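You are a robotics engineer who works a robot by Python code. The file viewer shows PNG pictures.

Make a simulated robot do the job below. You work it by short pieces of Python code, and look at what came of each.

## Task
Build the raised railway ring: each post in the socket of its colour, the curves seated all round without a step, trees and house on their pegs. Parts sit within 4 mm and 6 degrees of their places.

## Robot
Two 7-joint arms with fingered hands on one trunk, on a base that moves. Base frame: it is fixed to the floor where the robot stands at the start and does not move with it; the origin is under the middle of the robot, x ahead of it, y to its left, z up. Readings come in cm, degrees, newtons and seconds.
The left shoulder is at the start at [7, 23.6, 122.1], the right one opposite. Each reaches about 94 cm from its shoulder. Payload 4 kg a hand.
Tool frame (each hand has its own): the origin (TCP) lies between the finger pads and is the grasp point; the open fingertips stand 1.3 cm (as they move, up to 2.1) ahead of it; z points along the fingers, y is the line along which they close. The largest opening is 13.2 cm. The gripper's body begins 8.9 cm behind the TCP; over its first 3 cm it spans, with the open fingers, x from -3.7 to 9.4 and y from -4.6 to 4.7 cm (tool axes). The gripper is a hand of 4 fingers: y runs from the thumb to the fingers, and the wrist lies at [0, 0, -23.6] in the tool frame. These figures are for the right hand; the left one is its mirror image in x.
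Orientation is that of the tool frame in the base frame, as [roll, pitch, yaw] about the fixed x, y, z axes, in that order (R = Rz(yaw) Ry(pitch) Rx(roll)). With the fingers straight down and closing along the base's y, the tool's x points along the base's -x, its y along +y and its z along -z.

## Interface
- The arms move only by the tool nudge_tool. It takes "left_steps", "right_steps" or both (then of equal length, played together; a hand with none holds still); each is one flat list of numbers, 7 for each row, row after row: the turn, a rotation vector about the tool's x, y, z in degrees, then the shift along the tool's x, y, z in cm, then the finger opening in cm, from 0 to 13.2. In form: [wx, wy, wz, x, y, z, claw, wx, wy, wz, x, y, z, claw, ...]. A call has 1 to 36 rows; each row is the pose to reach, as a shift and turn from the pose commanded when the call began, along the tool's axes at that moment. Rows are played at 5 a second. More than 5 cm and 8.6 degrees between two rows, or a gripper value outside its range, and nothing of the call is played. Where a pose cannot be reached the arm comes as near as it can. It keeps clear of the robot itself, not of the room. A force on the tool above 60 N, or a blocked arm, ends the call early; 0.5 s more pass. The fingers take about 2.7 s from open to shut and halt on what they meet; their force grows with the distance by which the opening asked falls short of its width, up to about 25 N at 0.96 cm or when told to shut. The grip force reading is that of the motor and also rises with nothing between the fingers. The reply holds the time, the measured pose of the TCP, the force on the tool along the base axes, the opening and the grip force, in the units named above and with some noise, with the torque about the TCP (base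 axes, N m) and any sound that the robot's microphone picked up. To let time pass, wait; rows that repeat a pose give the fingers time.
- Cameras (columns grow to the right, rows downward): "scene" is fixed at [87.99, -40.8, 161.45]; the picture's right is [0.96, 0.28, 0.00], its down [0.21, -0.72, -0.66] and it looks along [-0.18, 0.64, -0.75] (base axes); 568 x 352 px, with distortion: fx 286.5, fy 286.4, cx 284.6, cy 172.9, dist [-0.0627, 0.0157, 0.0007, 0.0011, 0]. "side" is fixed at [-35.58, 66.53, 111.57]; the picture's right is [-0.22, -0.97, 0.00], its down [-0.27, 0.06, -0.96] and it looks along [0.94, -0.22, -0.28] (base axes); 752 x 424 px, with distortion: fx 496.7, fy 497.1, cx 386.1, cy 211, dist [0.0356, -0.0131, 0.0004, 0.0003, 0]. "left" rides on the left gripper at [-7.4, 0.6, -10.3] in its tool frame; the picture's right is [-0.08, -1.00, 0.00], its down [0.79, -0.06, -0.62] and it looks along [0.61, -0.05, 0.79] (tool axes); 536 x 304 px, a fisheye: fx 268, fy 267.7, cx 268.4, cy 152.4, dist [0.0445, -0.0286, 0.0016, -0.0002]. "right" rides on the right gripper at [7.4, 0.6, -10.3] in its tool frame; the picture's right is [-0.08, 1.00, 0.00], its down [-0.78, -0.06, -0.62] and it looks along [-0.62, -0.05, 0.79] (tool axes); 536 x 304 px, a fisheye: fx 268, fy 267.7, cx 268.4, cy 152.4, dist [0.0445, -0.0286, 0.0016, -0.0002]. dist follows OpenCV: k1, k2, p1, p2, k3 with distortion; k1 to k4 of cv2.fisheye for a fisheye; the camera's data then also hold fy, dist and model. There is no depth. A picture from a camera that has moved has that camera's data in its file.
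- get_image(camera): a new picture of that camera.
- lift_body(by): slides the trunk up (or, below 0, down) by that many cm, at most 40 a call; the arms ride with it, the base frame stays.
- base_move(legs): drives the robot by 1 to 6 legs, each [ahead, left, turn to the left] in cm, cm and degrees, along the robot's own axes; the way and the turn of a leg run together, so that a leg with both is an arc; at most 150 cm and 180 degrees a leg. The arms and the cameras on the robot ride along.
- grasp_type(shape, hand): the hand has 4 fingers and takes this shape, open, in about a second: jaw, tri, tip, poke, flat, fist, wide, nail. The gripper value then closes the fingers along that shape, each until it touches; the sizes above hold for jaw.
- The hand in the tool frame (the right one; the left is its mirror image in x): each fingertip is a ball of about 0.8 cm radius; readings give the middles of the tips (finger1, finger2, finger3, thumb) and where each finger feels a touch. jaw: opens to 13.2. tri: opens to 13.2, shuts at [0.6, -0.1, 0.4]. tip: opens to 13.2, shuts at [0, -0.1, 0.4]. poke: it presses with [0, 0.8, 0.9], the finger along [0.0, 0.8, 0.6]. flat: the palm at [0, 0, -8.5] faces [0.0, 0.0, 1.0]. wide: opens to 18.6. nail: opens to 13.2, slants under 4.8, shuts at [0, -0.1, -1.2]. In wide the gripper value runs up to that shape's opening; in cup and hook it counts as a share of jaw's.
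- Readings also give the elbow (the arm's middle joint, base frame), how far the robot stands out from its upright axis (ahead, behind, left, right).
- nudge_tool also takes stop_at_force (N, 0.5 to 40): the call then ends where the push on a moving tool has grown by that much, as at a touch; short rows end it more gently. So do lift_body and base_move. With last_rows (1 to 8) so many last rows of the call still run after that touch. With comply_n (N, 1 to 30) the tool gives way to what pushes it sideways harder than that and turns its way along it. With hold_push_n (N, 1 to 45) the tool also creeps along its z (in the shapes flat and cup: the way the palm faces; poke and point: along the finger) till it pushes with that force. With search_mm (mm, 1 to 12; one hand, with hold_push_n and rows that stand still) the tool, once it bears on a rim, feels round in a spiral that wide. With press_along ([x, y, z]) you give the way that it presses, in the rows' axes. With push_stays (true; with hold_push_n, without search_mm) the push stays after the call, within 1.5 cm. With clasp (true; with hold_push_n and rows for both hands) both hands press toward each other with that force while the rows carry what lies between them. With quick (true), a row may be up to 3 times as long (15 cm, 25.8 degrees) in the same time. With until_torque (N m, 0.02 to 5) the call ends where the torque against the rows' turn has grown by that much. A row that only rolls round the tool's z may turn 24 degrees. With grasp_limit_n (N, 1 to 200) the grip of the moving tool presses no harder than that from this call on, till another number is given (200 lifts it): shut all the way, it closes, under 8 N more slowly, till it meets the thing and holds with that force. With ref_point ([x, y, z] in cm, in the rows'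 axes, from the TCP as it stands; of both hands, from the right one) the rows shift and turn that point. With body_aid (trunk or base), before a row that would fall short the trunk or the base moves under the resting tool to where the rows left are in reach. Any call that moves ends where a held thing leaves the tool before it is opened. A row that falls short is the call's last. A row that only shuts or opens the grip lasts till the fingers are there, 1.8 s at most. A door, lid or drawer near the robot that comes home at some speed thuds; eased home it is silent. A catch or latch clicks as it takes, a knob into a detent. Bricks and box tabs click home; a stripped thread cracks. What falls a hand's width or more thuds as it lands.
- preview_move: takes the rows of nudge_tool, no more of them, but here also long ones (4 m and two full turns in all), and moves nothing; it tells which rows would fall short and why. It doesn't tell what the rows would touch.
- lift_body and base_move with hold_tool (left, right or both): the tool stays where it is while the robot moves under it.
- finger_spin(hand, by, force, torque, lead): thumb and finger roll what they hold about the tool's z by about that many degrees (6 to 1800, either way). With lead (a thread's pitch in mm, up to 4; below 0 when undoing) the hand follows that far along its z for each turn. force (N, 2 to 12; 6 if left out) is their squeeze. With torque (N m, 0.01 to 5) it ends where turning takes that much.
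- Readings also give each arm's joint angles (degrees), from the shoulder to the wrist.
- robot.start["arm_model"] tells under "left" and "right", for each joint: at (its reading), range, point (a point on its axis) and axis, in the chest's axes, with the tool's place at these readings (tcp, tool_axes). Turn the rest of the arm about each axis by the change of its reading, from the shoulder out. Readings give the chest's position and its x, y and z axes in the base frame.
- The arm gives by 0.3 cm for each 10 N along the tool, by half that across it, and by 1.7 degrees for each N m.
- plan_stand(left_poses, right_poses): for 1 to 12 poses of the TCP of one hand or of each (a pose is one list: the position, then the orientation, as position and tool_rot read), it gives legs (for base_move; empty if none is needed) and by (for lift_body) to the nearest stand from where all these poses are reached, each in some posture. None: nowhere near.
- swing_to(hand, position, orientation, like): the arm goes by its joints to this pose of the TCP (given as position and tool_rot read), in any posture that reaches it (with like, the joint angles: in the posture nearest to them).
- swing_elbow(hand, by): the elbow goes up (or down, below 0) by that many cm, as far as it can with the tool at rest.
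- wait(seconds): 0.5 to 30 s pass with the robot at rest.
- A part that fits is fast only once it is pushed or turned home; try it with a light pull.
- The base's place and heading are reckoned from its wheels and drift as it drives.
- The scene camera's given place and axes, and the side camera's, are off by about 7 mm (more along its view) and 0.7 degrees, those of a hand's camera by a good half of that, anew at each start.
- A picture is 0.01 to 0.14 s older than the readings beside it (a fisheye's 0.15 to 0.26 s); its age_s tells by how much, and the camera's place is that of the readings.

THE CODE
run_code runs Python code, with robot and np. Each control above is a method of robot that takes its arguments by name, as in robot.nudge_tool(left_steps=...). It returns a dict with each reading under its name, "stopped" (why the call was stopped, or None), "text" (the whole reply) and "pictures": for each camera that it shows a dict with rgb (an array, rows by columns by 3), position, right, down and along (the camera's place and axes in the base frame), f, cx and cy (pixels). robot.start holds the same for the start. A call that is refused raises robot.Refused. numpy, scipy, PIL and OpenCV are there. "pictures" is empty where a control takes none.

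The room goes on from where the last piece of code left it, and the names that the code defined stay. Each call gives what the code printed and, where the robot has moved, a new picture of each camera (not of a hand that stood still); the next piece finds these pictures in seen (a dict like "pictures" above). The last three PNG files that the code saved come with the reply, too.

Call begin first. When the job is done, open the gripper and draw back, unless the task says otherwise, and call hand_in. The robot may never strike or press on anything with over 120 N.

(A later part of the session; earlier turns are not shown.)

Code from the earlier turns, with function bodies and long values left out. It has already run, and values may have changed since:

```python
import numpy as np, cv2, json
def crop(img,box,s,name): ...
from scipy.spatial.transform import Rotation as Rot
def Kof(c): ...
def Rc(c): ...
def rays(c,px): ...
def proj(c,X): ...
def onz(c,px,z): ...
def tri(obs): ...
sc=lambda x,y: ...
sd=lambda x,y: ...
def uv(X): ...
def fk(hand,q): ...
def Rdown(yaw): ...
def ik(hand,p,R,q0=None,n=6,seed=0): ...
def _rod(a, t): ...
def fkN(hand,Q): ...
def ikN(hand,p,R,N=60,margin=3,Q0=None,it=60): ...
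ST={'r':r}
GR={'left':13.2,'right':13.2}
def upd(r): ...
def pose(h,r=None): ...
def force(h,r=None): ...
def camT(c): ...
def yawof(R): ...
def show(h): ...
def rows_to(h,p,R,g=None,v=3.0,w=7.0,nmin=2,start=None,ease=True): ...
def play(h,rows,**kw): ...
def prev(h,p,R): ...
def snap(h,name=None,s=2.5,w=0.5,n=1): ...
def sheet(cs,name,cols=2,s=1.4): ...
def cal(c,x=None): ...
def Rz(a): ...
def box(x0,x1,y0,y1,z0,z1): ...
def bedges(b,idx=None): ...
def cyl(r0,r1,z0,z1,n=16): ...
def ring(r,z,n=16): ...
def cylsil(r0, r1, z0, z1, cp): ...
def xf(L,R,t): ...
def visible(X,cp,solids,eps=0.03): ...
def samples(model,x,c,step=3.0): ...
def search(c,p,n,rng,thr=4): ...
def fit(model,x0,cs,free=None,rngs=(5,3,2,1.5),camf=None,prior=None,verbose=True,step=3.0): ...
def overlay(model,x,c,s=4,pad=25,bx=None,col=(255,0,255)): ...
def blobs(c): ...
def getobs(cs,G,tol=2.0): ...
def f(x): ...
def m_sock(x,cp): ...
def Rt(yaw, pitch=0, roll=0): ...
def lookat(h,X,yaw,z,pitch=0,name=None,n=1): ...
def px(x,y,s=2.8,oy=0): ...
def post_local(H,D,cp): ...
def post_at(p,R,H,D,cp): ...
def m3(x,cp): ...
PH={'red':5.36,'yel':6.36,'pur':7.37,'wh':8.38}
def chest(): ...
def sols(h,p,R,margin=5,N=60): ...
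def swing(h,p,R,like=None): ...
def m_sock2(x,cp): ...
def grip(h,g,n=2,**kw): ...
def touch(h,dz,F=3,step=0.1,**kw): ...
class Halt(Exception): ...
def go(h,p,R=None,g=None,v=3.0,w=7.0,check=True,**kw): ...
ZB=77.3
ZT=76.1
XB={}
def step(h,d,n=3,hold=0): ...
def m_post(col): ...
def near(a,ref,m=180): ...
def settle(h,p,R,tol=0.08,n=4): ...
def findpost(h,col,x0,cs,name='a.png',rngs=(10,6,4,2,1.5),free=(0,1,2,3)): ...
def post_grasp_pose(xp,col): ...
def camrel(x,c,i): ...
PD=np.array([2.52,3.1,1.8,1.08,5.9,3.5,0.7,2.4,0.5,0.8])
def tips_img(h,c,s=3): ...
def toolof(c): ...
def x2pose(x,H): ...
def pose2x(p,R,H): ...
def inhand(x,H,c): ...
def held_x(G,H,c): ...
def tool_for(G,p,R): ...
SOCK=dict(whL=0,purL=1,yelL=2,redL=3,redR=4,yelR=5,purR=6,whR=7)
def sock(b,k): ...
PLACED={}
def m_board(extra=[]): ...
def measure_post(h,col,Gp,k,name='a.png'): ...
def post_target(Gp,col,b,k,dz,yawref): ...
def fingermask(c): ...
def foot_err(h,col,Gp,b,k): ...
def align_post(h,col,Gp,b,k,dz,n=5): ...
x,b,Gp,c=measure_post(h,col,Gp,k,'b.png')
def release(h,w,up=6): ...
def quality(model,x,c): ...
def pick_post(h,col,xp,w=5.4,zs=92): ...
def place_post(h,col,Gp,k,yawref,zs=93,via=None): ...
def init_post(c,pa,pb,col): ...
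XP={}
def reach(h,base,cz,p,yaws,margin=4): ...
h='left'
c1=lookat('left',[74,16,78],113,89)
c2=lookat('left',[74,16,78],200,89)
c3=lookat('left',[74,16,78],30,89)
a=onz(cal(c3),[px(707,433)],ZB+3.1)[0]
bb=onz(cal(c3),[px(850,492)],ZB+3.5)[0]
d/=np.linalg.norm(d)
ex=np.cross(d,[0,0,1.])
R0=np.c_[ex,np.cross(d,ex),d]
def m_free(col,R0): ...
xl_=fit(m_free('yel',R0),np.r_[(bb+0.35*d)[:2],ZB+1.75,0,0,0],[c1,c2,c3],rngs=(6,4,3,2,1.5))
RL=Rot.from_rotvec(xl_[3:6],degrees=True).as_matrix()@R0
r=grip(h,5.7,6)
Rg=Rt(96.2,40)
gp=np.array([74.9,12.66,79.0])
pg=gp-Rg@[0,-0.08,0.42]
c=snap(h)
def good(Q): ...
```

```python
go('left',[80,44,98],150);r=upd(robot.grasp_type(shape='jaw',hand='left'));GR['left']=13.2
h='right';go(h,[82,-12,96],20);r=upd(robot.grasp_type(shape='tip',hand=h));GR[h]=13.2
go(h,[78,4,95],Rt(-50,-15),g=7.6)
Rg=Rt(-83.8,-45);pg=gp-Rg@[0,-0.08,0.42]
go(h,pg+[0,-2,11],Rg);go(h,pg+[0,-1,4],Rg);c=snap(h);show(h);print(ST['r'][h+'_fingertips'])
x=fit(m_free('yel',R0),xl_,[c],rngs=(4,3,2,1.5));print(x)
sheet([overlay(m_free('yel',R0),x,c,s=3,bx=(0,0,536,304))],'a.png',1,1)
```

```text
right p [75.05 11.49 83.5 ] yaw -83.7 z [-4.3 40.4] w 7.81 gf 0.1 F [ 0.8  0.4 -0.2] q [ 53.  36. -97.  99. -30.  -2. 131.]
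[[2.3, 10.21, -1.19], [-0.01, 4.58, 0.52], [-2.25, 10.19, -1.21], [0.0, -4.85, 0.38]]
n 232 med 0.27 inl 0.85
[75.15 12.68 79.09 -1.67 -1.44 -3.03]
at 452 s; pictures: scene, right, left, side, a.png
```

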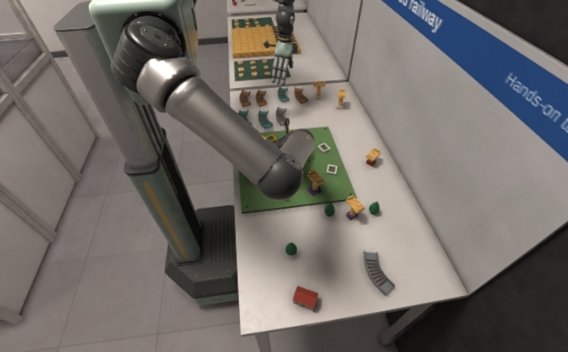

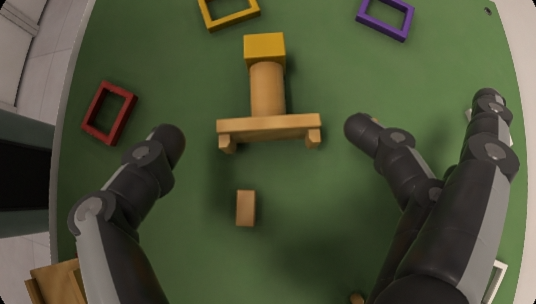

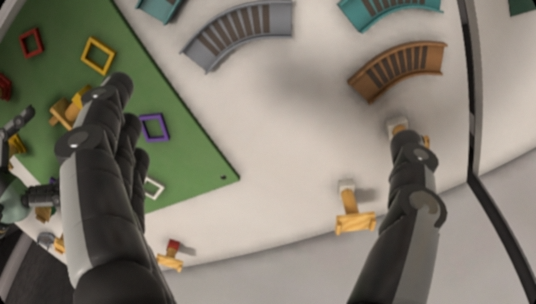

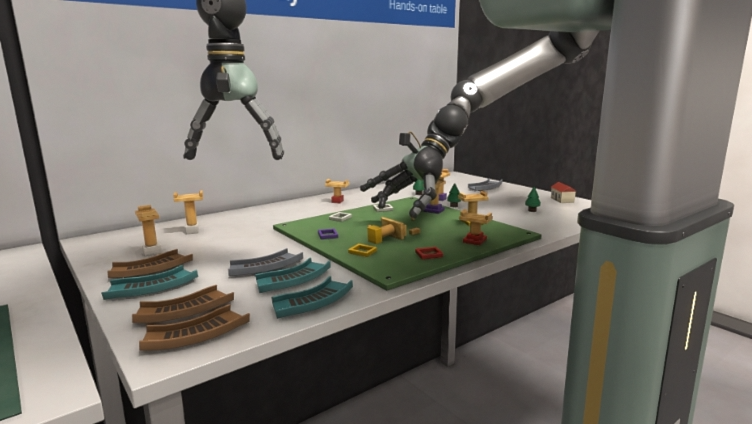

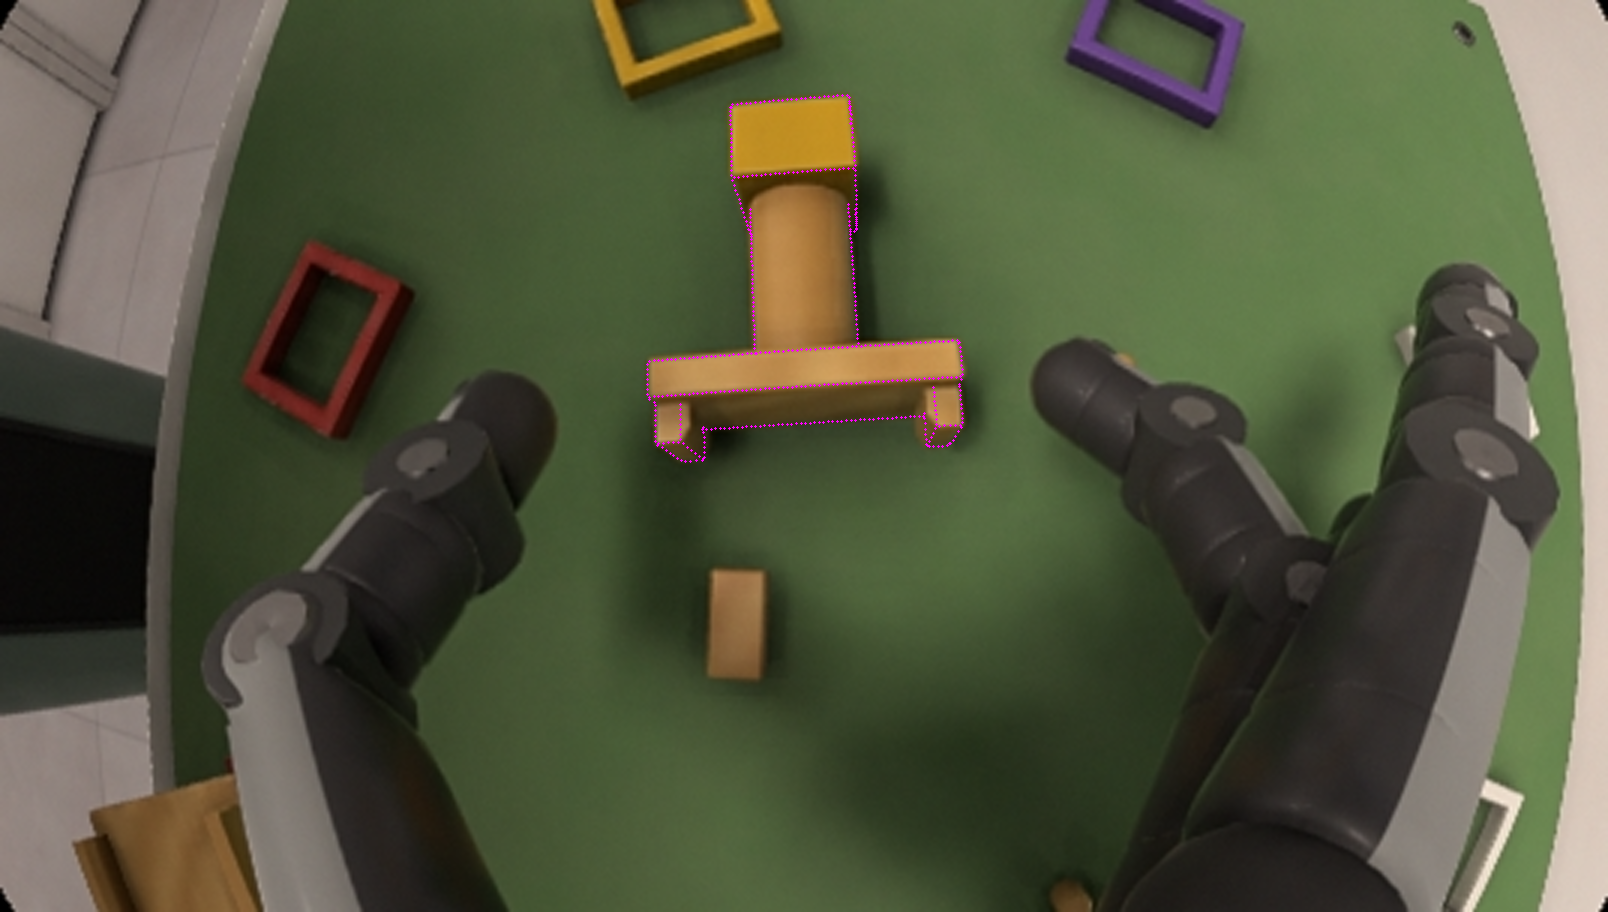

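```python
RL=Rot.from_rotvec(x[3:6],degrees=True).as_matrix()@R0
gp=np.array([x[0],x[1],79.1])-0.2*RL[:,2];pg=gp-Rg@[0,-0.1,0.45]
go(h,pg+[0,0,1.5],Rg,v=1.5);go(h,pg,Rg,v=0.5,stop_at_force=5);settle(h,pg,Rg,0.1,3);show(h)
c=snap(h);x=fit(m_free('yel',R0),x,[c],rngs=(4,3,2,1.5));print(x);im0=tips_img(h,c,2.6)
grip(h,6.5,2);r=grip(h,0,5,grasp_limit_n=14);show(h);print(r.get('right_touch'))
c=snap(h);x=fit(m_free('yel',R0),x,[c],rngs=(4,3,2,1.5));print(x)
def free_inhand(x,R0,c):
    tp,tR=toolof(c);return tR.T@(x[:3]-tp),tR.T@Rot.from_rotvec(x[3:6],degrees=True).as_matrix()@R0
Gp=free_inhand(x,R0,c)
def refit_free(h,col,Gp,name='a.png',rngs=(6,4,2,1.5)):
    c=snap(h);tp,tR=toolof(c);R1=tR@Gp[1];x=fit(m_free(col,R1),np.r_[tp+tR@Gp[0],0,0,0],[c],rngs=rngs)
    print('turn in hand',x[3:],quality(m_free(col,R1),x,c))
    if name: sheet([overlay(m_free(col,R1),x,c,s=3,bx=(0,0,536,304))],name,1,1)
    return free_inhand(x,R1,c)
p,R=pose(h);go(h,p+[0,0,3],R,v=0.8);Gp=refit_free(h,'yel',Gp);show(h)
sheet([im0],'b.png',1,1)
```

```text
right p [75.18 12.52 79.3 ] yaw -84.0 z [-4.1 40.3] w 7.81 gf 0.2 F [ 0.2 -0.5  0.6] q [ 50.  32. -99.  92. -26.   0. 128.]
n 317 med 0.34 inl 0.79
[75.09 12.65 79.13 -1.69 -2.02 -3.27]
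right p [75.2  12.53 79.35] yaw -83.9 z [-4.1 40.2] w 5.42 gf 14.1 F [ 0.5 -0.7  2.3] q [ 50.  32. -99.  92. -26.   0. 128.]
[None, [-0.03, 2.92, 0.53], [-2.73, 8.79, 0.36], [0.02, -3.11, 0.38]]
n 284 med 0.35 inl 0.76
[75.26 12.75 79.14 -2.28 -1.93 -2.25]
n 279 med 0.30 inl 0.77
turn in hand [-2.01  0.74  0.33] (301, 0.8)
right p [75.35 12.51 82.46] yaw -83.9 z [-4.3 40.2] w 5.42 gf 13.8 F [ 0.9  0.1 -0.2] q [ 54.  34. -99.  97. -28.  -1. 131.]
at 462 s; pictures: scene, right, side, a.png, b.png
```

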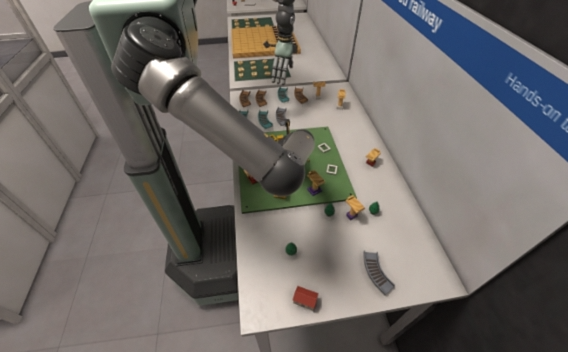

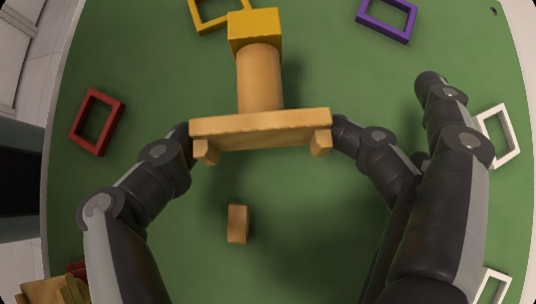

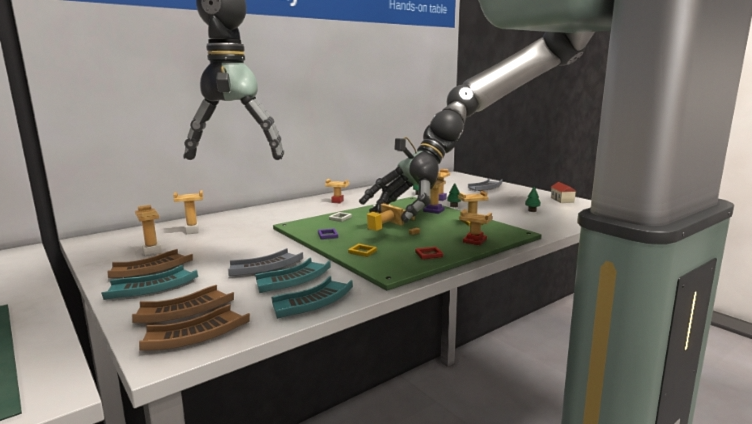

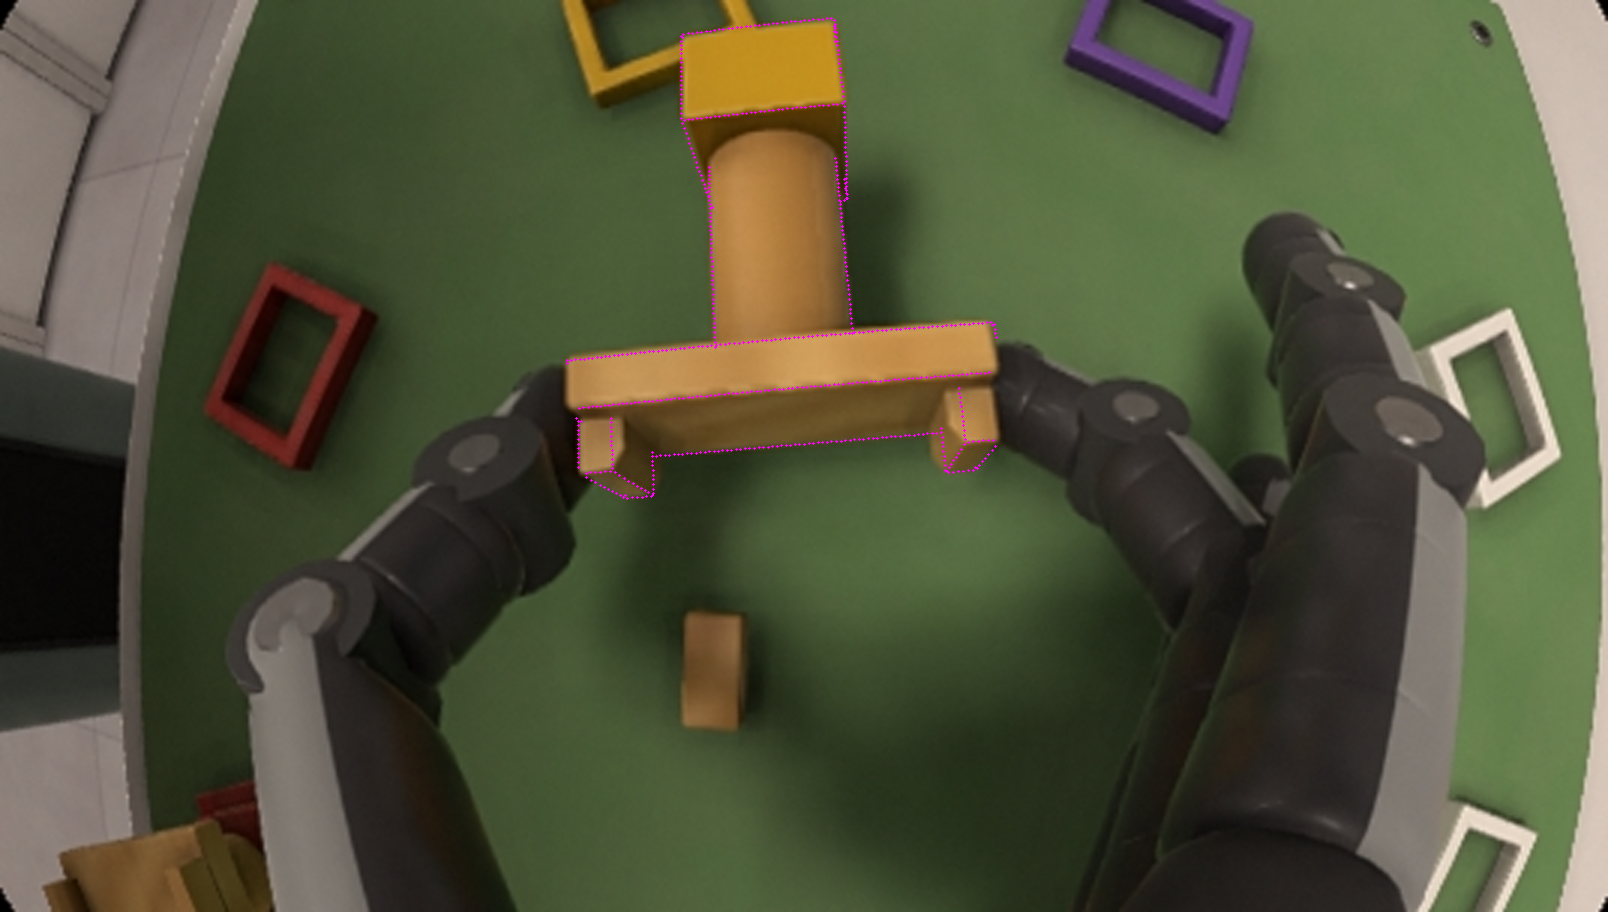

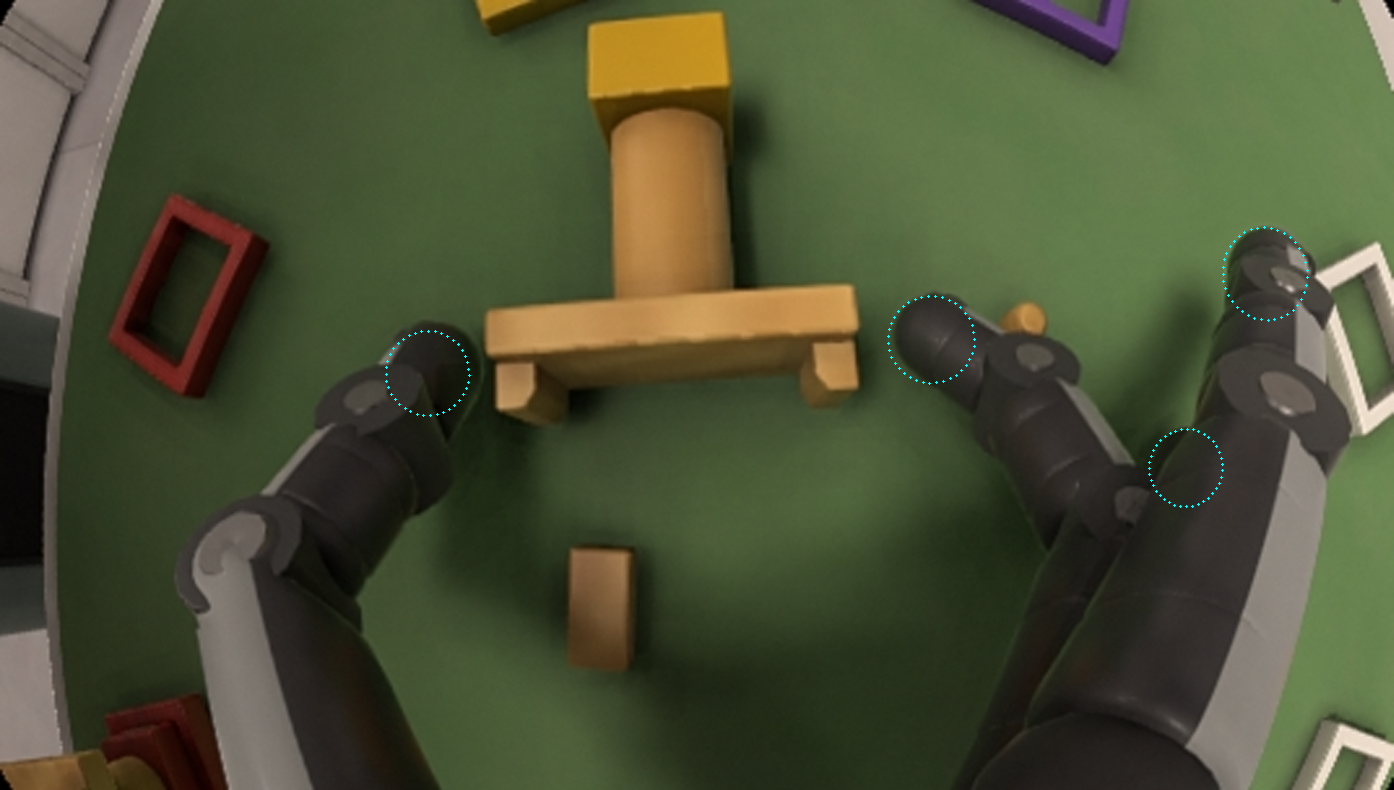

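```python
go(h,[76,12,93],pose(h)[1],v=2)
go(h,[77,8,93],Rt(-30,-10),v=2,w=5);go(h,[77,10,93],Rt(40,15),v=2,w=5);go(h,[77,13,92],Rt(90,40),v=2,w=5);show(h)
Gp=refit_free(h,'yel',Gp,rngs=(10,6,4,2,1.5))
tp,tR=pose(h);print(pose2x(tp+tR@Gp[0],tR@Gp[1],PH['yel']))
```

```text
right p [76.95 12.93 91.98] yaw 90.3 z [-0.2 37.1] w 5.42 gf 13.9 F [ 0.4 -0.2 -0.7] q [  83.   29. -125.  111.  -16.   -7.  -20.]
n 286 med 0.34 inl 0.81
turn in hand [-0.26  0.34 -0.29] (299, 0.88)
[76.96 13.13 85.48  0.21 -0.58 -1.05]
at 475 s; pictures: scene, right, side, a.png
```

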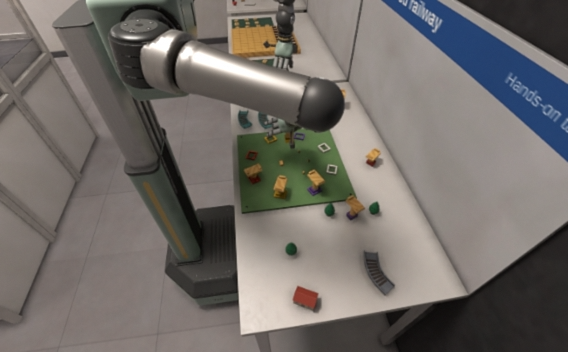

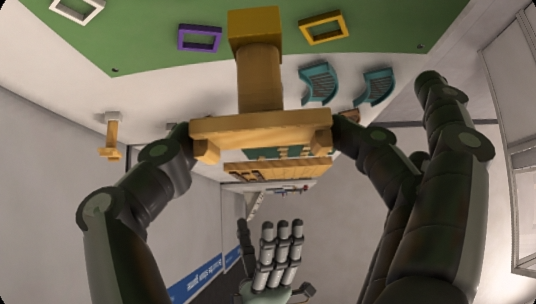

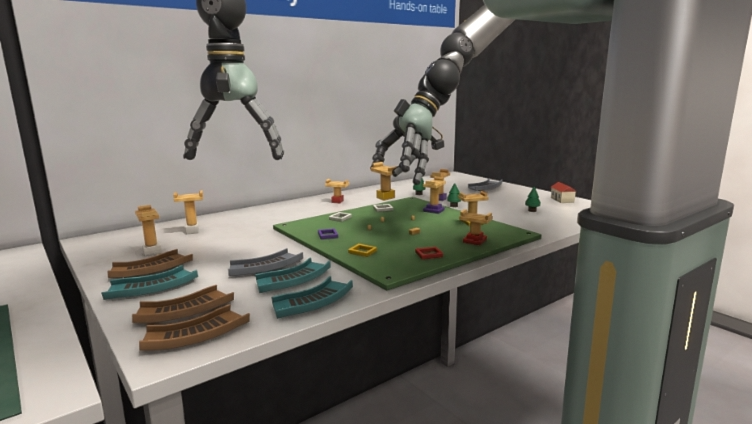

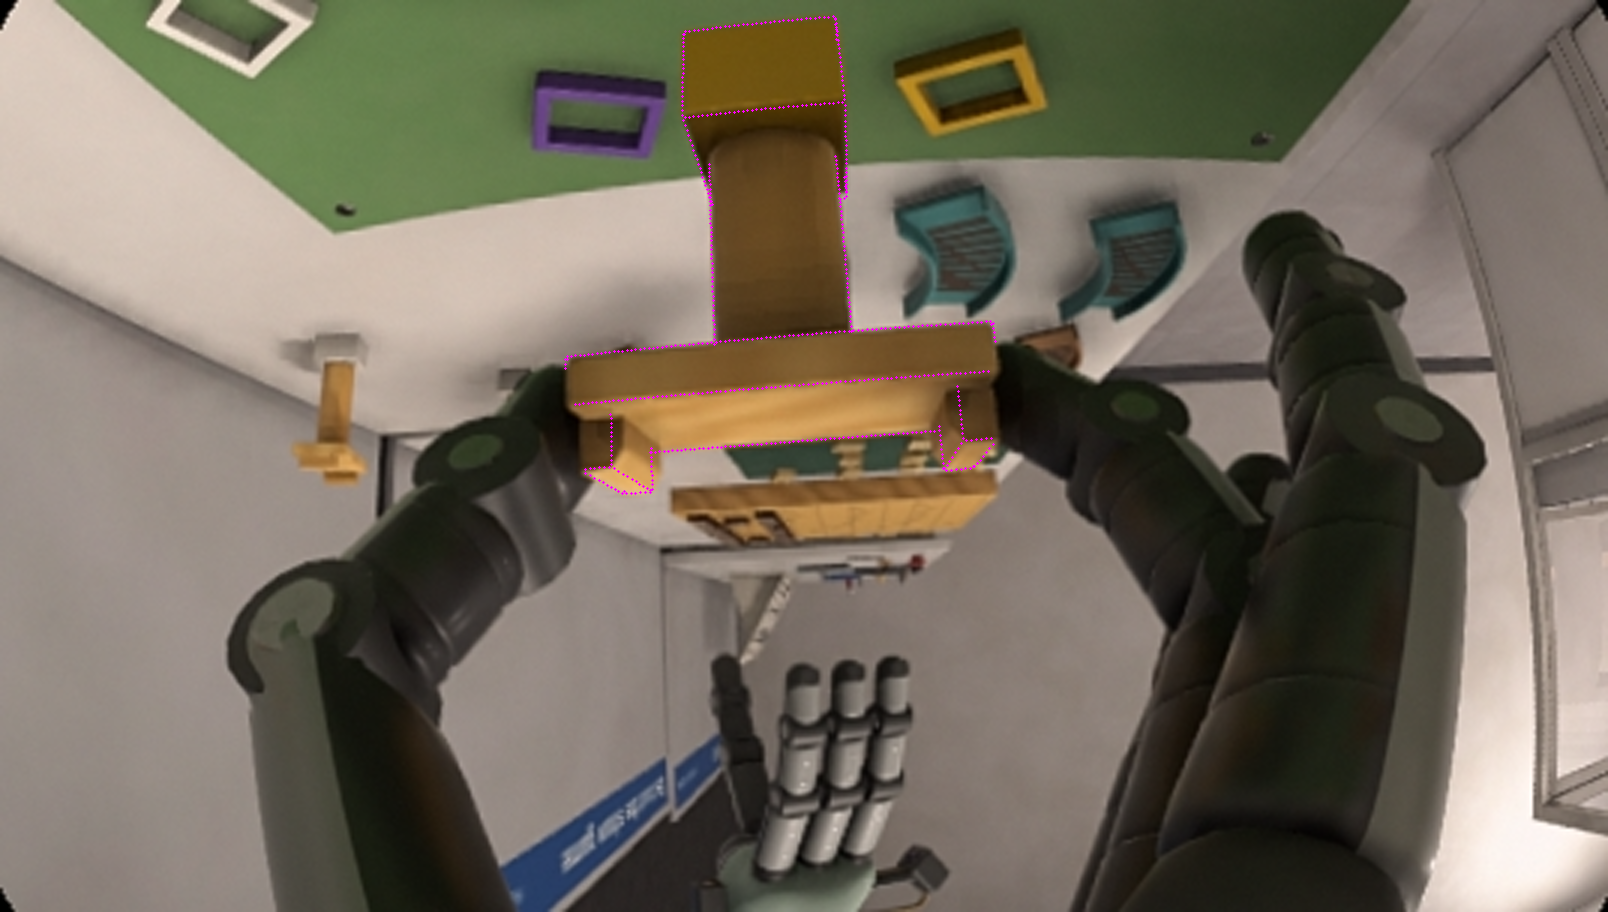

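```python
p,R=tool_for(Gp,np.array([77,15.5,ZB+PH['yel']+0.6]),Rz(0));go(h,p+[0,0,2],R,v=2);go(h,p,R,v=0.8)
r=touch(h,1.0,F=2.5);tp,tR=pose(h);xs=pose2x(tp+tR@Gp[0],tR@Gp[1],PH['yel']);print(xs);show(h)
if abs(xs[2]-ZB)>0.35: raise Halt('not down')
w0=ST['r'][h+'_width'];play(h,[[0,0,0,0,0,0,w0+0.2+0.4*i] for i in range(8)])
p,R=pose(h);go(h,p+[0,-1.5,3],R,v=1);go(h,p+[0,-6,11],R);go(h,[80,-14,97],90)
r=upd(robot.grasp_type(shape='jaw',hand=h));GR[h]=13.2;go(h,[82,-24,98],90)
```

```text
STOPPED: stopped in row 10 (right hand): the force on the tool changed by as much as was asked; the commanded pose now lies on the row's line, as far along as the tool got
[76.77 15.48 77.25  0.15  0.03  0.16]
right p [76.76 15.28 83.76] yaw 90.1 z [-1.  37.5] w 5.42 gf 14.1 F [-0.9 -0.3 -0.3] q [  72.   22. -126.   97.  -11.   -4.  -25.]
at 490 s; pictures: scene, right, side
```

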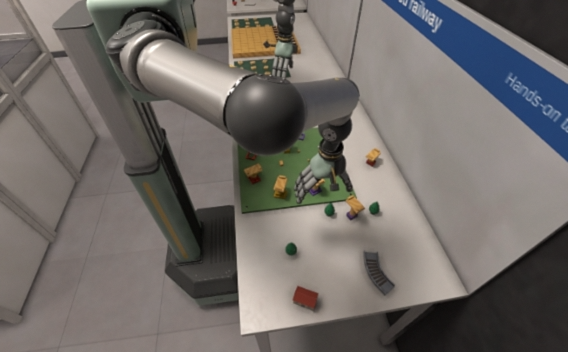

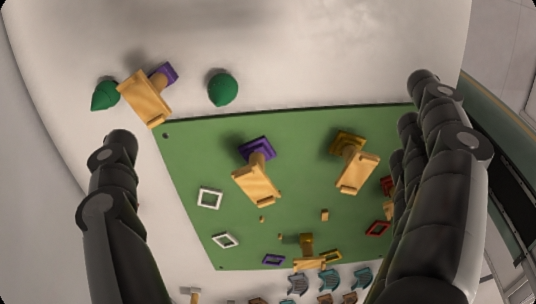

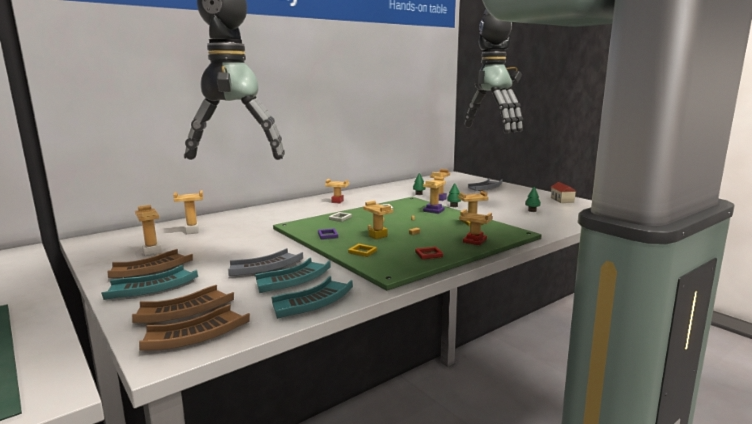

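```python
PD=np.array([2.52,3.1,1.8,1.08,5.9,3.5,0.7,2.4,0.48,0.82])
def post_grasp_pose(xp,col):
    R=Rz(xp[3])@Rot.from_euler('x',2.3,degrees=True).as_matrix()@np.diag([-1,1,-1.])
    return np.array([xp[0],xp[1],xp[2]+PH[col]-0.3])-R@[0,-0.07,0.43],R
def pick_post(h,col,xp,w=5.4,zs=93,lift=10.8):
    xp=np.array(xp,float);z0=xp[2];p,R=post_grasp_pose(xp,col)
    q=pose(h)[0]
    if q[2]<zs-1: go(h,[q[0],q[1],zs])
    go(h,[p[0],p[1],zs],R,g=7);go(h,p+[0,0,4.5],R,g=w)
    for it in range(2):
        c=snap(h);x=findpost(h,col,xp,[c],'a.png',rngs=(8,5,3,2,1.5) if it==0 else (4,2,1.5));qq=quality(m_post(col),x,c);print(qq)
        if qq[1]<0.55 or np.linalg.norm(x[:2]-xp[:2])>1.0: raise Halt('post not where expected')
        xp=x.copy();xp[2]=(z0+x[2])/2;p,R=post_grasp_pose(xp,col)
        if it==0: go(h,p+[0,0,2.6],R,v=2);go(h,p,R,v=1,stop_at_force=5)
        if ST['r']['stopped']: raise Halt('touched')
        settle(h,p,R,tol=0.1,n=3)
    grip(h,4.2,2);r=grip(h,0,5,grasp_limit_n=15);c=snap(h);show(h);print(ST['r'].get(h+'_touch'))
    if not 3.0<ST['r'][h+'_width']<3.6: raise Halt('bad width')
    x=findpost(h,col,xp,[c],'b.png',rngs=(5,3,2,1.5),free=range(6));Gp=inhand(x,PH[col],c);print('in hand',Gp[0])
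    p,R=pose(h);go(h,p+[0,0,2],R,v=1);go(h,p+[0,0,lift],R)
    return Gp
def vis_err(x,b,col,k):
    top,R=x2pose(x,PH[col]);s,a=sock(b,k);return Rz(-a)@(top-R[:,2]*PH[col]-s),a
def tries_post(h,col,Gp,b,k,n=7,bias=(0.0,0.0)):
    pat=[(0,0),(0.0,0),(0.08,0),(-0.08,0),(0,0.08),(0,-0.08),(0.08,0.08),(-0.08,-0.08)]
    for i in range(n):
        r=touch(h,1.6,F=2.5,step=0.08);x,b,Gp,c=measure_post(h,col,Gp,k,'b.png');e,a=vis_err(x,b,col,k)
        if e[2]<0.4 and r['stopped']: print('IN');return Gp,b,e
        if not 2.9<ST['r'][h+'_width']<3.6: raise Halt('grip changed')
        if e[2]<0.7: print('part way');continue
        d=Rz(a)@np.r_[np.array(pat[(i+1)%8])+bias-e[:2],0]
        step(h,[0,0,0.3],2);step(h,d+[0,0,0.2],2)
    print('NOT IN');return Gp,b,e
def place_post(h,col,Gp,k,yawref,zs=93,via=None):
    if via is not None: go(h,*via)
    p,R=post_target(Gp,col,XB[h],k,1.8,yawref)
    go(h,[p[0],p[1],max(zs,pose(h)[0][2]-1)],R);go(h,p+[0,0,1.5],R,v=2.5);go(h,p,R,v=1)
    x,b,Gp,c=measure_post(h,col,Gp,k,None)
    align_post(h,col,Gp,b,k,1.5,n=2)
    x,b,Gp,c=measure_post(h,col,Gp,k,'a.png')
    if np.abs(b-XB[h][:4])[:2].max()>0.6: raise Halt('board fit off')
    align_post(h,col,Gp,b,k,1.4,n=2)
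    Gp,b,e=tries_post(h,col,Gp,b,k);show(h)
    return Gp,b,e
h='left';col='yel';go(h,[78,26,96],170)
Gp=pick_post(h,col,[76.8,15.5,ZB,180,0,0],lift=5)
k=SOCK['yelL'];Gp,b,e=place_post(h,col,Gp,k,113,zs=88)
```

```text
n 172 med 0.21 inl 0.88
yel [ 76.64  15.37  77.47 180.16   0.     0.  ]
(187, 0.81)
n 234 med 0.33 inl 0.94
yel [ 76.72  15.35  77.23 180.32   0.     0.  ]
(249, 0.91)
left p [76.67 15.27 83.81] yaw -179.7 z [-0.2 -2.1] w 3.17 gf 14.8 F [ 0.   0.1 -0.8] q [  76.   23. -114.  103.  -61.  -19.   77.]
[[-2.28, 1.69, 0.5], [0.0, 1.69, 0.51], [2.27, 1.78, 0.47], [-0.05, -1.94, 0.42]]
n 198 med 0.27 inl 0.94
yel [ 76.66  15.08  77.19 178.98  -1.38   0.3 ]
in hand [0.07 0.04 0.15]
n 228 med 0.30 inl 0.86
n 353 med 0.37 inl 0.73
board- [-0.11  0.11 -0.1  -0.03] | foot err rad,tan,z [ 0.06 -0.01  1.87] yaw err 0.0 tilt [-0.23 -1.23]
aligned [-0.03 -0.01  1.57]
n 230 med 0.30 inl 0.84
n 353 med 0.37 inl 0.74
board- [-0.12  0.05 -0.05  0.  ] | foot err rad,tan,z [-0.01  0.02  1.6 ] yaw err -0.0 tilt [-0.24 -0.01]
aligned [-0.03 -0.    1.41]
STOPPED: stopped in row 7 (left hand): the force on the tool changed by as much as was asked; the commanded pose now lies on the row's line, as far along as the tool got
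n 225 med 0.27 inl 0.86
n 348 med 0.31 inl 0.75
board- [-0.12  0.14 -0.09 -0.08] | foot err rad,tan,z [0.02 0.08 0.98] yaw err 0.1 tilt [-0.16 -0.08]
STOPPED: stopped in row 10 (left hand): the force on the tool changed by as much as was asked; the commanded pose now lies on the row's line, as far along as the tool got
n 224 med 0.23 inl 0.85
n 344 med 0.32 inl 0.74
board- [-0.12  0.14 -0.1  -0.08] | foot err rad,tan,z [0.08 0.06 1.01] yaw err 0.0 tilt [ 0.14 -0.31]
STOPPED: stopped in row 20 (left hand): the force on the tool changed by as much as was asked; the commanded pose now lies on the row's line, as far along as the tool got
n 220 med 0.25 inl 0.83
n 313 med 0.30 inl 0.77
board- [-0.22  0.11 -0.1  -0.02] | foot err rad,tan,z [0.17 0.02 0.14] yaw err -0.0 tilt [ 0.72 -0.85]
IN
left p [70.91 23.78 83.87] yaw 114.3 z [-3.1 -2.3] w 3.14 gf 15.1 F [-0.8 -0.7  1.9] q [  80.   36. -124.  115.  -54.  -20.    7.]
at 526 s; pictures: scene, left, side, a.png, b.png
```

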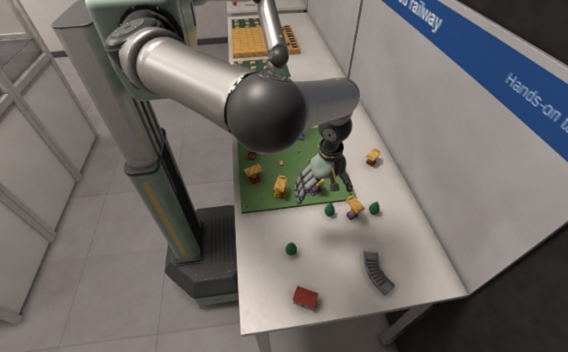

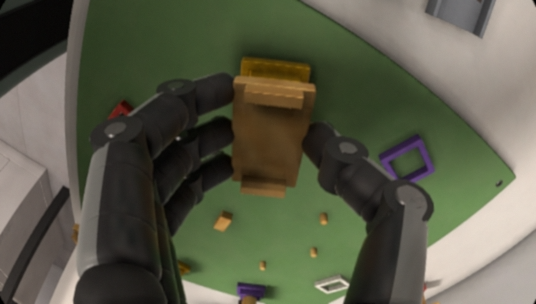

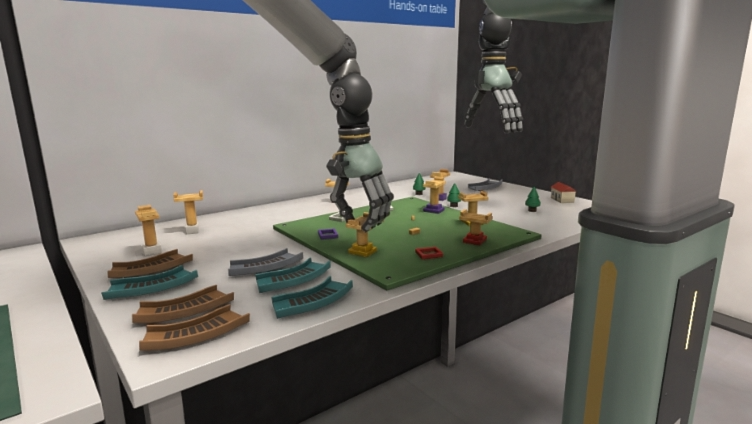

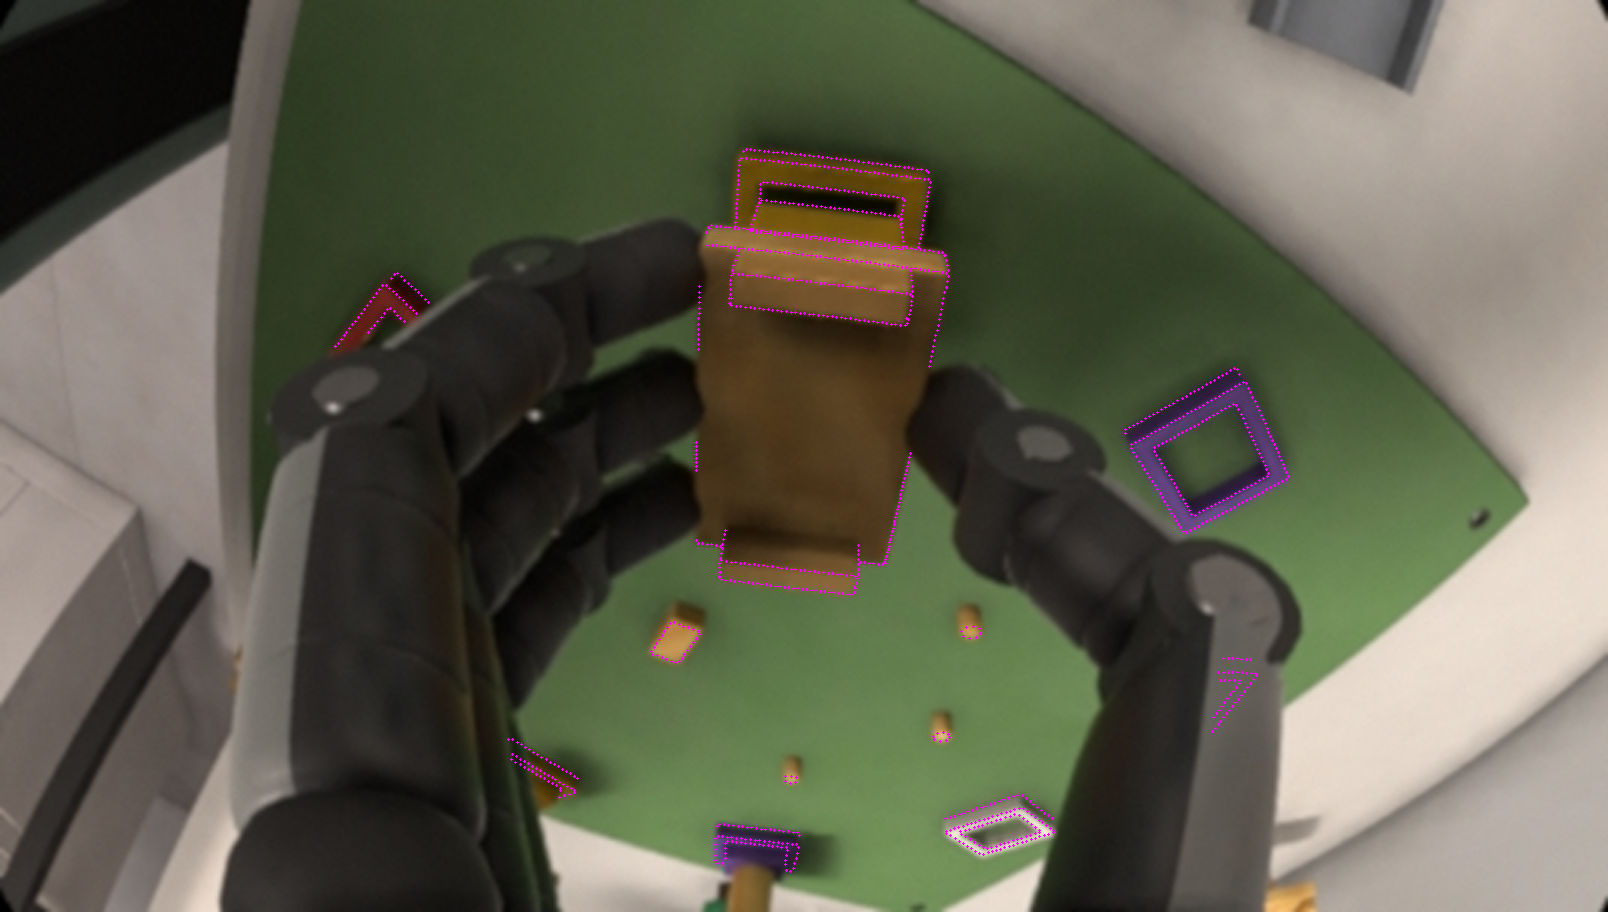

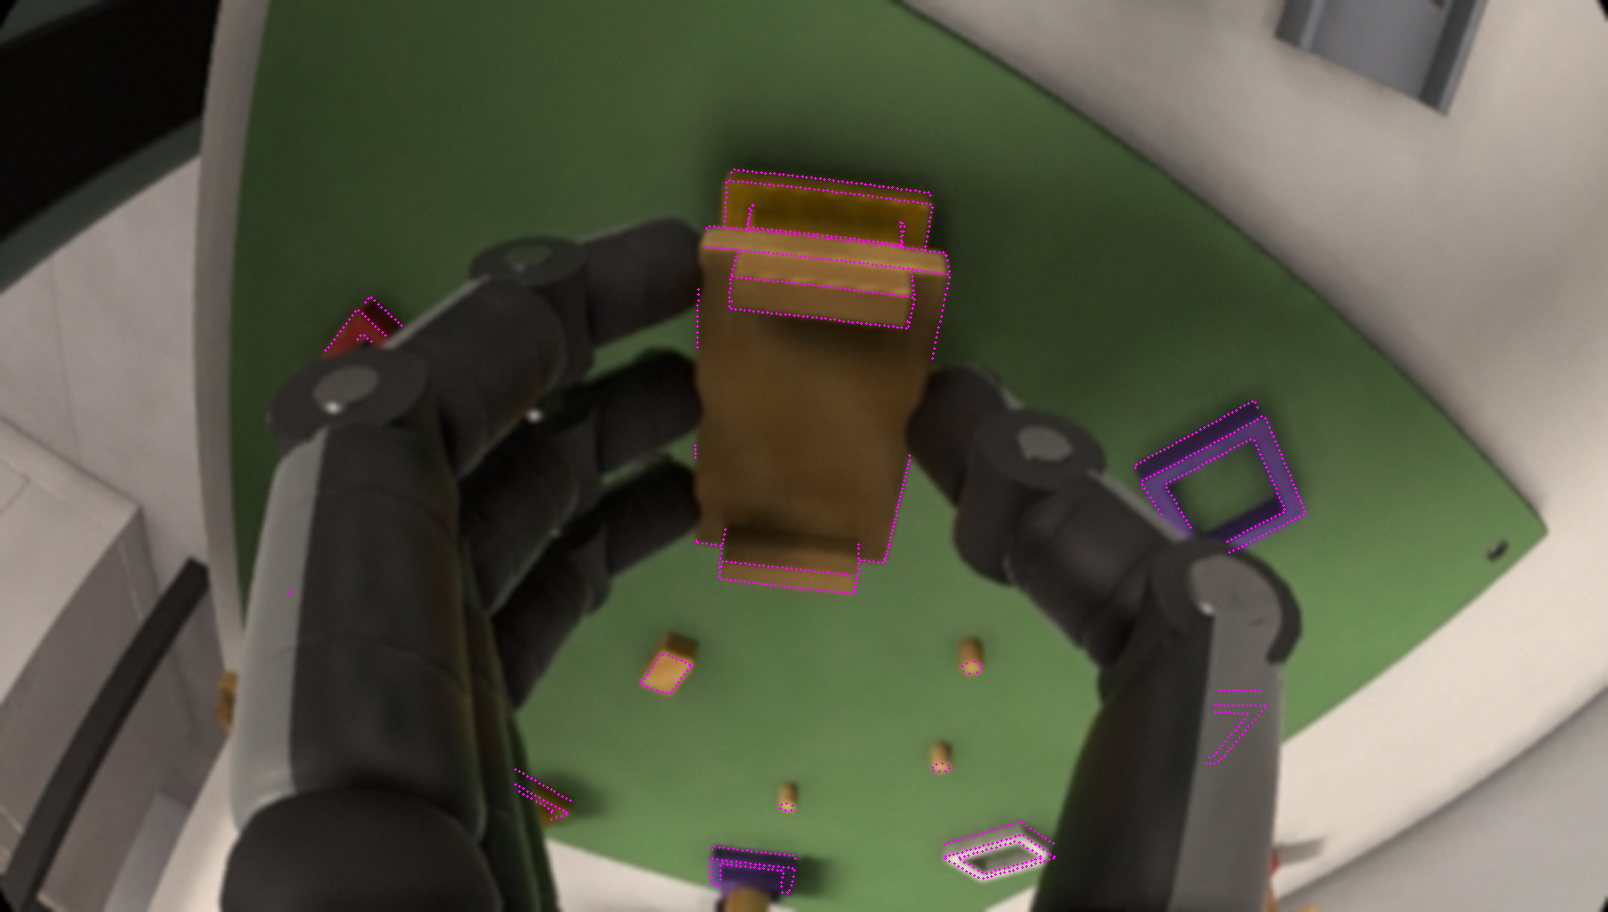

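```python
release(h,5.6,9);PLACED[k]=col;go(h,[78,42,98],150)
h='right';col='pur';x0=XP['pur2'].copy();x0[2]=ZT
GpR=pick_post(h,col,x0,lift=13)
go(h,[84,-16,98],90);print(ST['r']['robot x, y, heading'],uv(np.array(ST['r']['robot x, y, heading'])),ST['r']['chest position'])
```

```text
n 179 med 0.25 inl 0.85
pur [ 95.52 -19.93  76.11 112.45   0.     0.  ]
(192, 0.83)
n 277 med 0.29 inl 0.82
pur [ 95.37 -20.03  76.1  112.52   0.     0.  ]
(280, 0.88)
right p [ 95.34 -20.02  83.56] yaw 112.5 z [-2.1 -1. ] w 3.32 gf 14.8 F [ 0.1 -0.4  0.8] q [  82.   27. -126.   65.  -53.    9.  -68.]
[[2.34, 1.67, 0.5], [0.01, 1.71, 0.58], [-2.28, 1.67, 0.46], [-0.04, -1.94, 0.32]]
n 258 med 0.32 inl 0.77
pur [ 95.48 -19.92  76.02 112.47   0.33  -0.09]
in hand [ 0.11 -0.05  0.02]
[29.92, 21.42, 25.7] [[36.15  6.89]] [30.54, 21.54, 138.38]
at 548 s; pictures: scene, right, left, side, a.png, b.png
```

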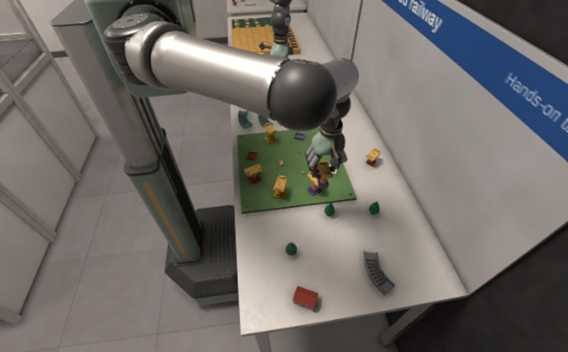

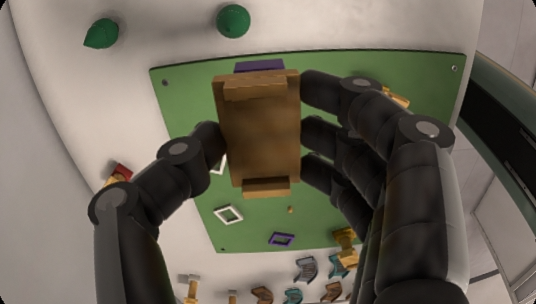

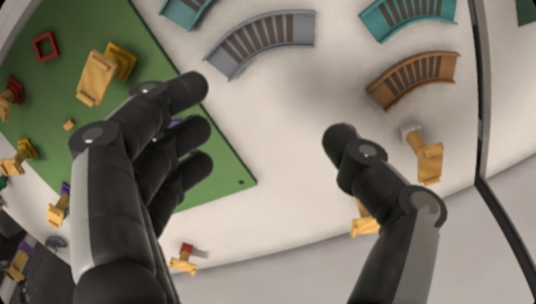

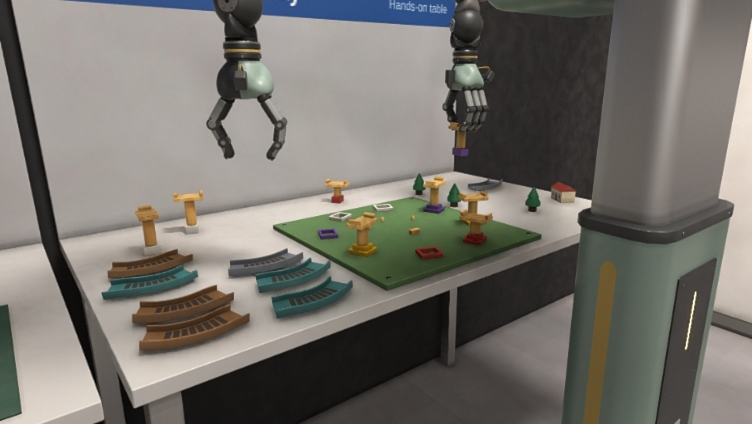

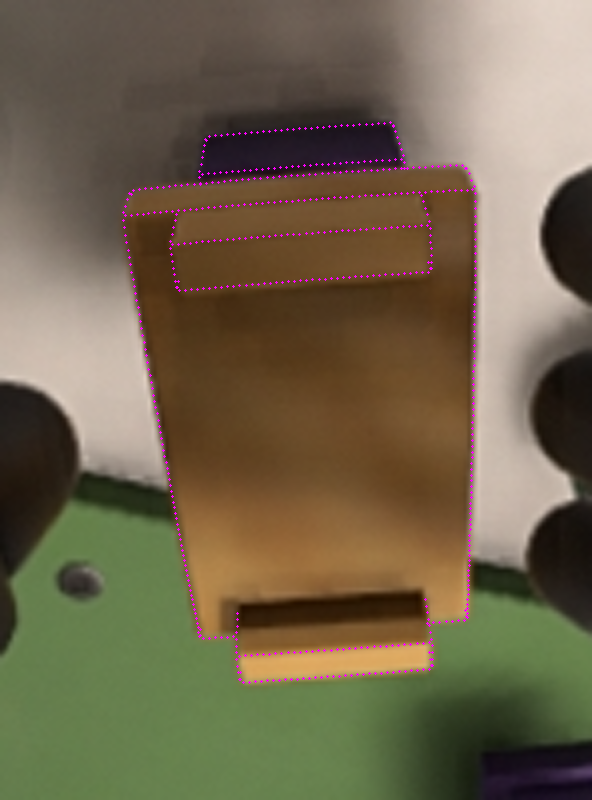

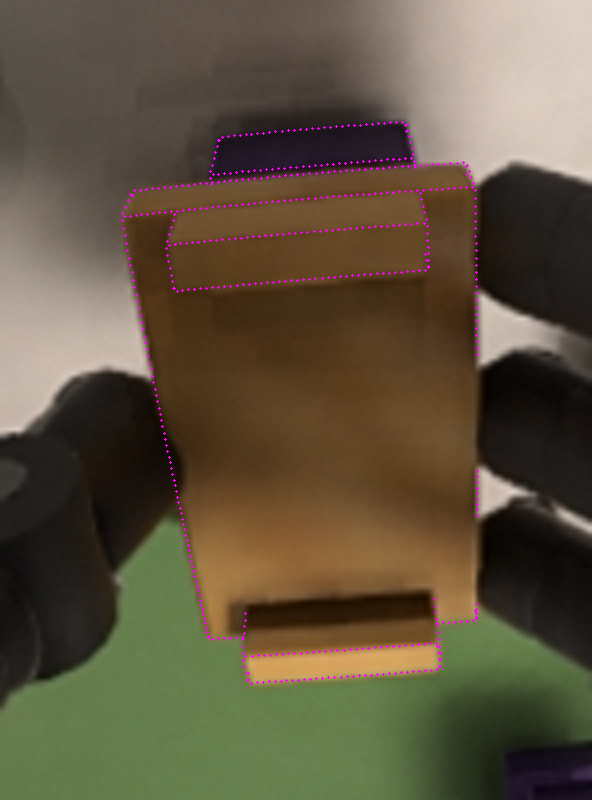

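```python
upd(robot.lift_body(by=-6,hold_tool='both'))
upd(robot.base_move(legs=[[10,5,0]]));upd(robot.wait(seconds=2));print(uv(np.array(ST['r']['robot x, y, heading'])),ST['r']['robot x, y, heading'],ST['r']['chest position'])
def register(h,extra=[],name='a.png',rngs=(12,8,5,3,2,1.5)):
    c=snap(h);b0=XB[h][:4].copy()
    def m(x,cp):
        E,S=m_board(extra)(x,cp)
        for k,cl in PLACED.items():
            p,a=sock(x,k);E=E+post_at(p,Rz(a),PH[cl],PD,cp)[0]
        return E,S
    b=fit(m,b0,[c],rngs=rngs,prior=lambda x:np.array([(x[2]-ZB)/0.05]));print('board',b,'shift',b-b0,quality(m,b,c))
    if name: sheet([overlay(m,b,c,s=3,bx=(0,0,536,304))],name,1,1)
    return b
go('left',[78,28,96],100,g=13.2);b=register('left')
```

```text
[[46.47 11.58]] [37.33, 30.0, 25.6] [37.52, 30.46, 132.1]
n 665 med 0.44 inl 0.68
board [77.73  8.13 77.12  0.68] shift [ 0.12  0.16 -0.18  0.01] (692, 0.76)
at 557 s; pictures: scene, right, left, side, a.png
```

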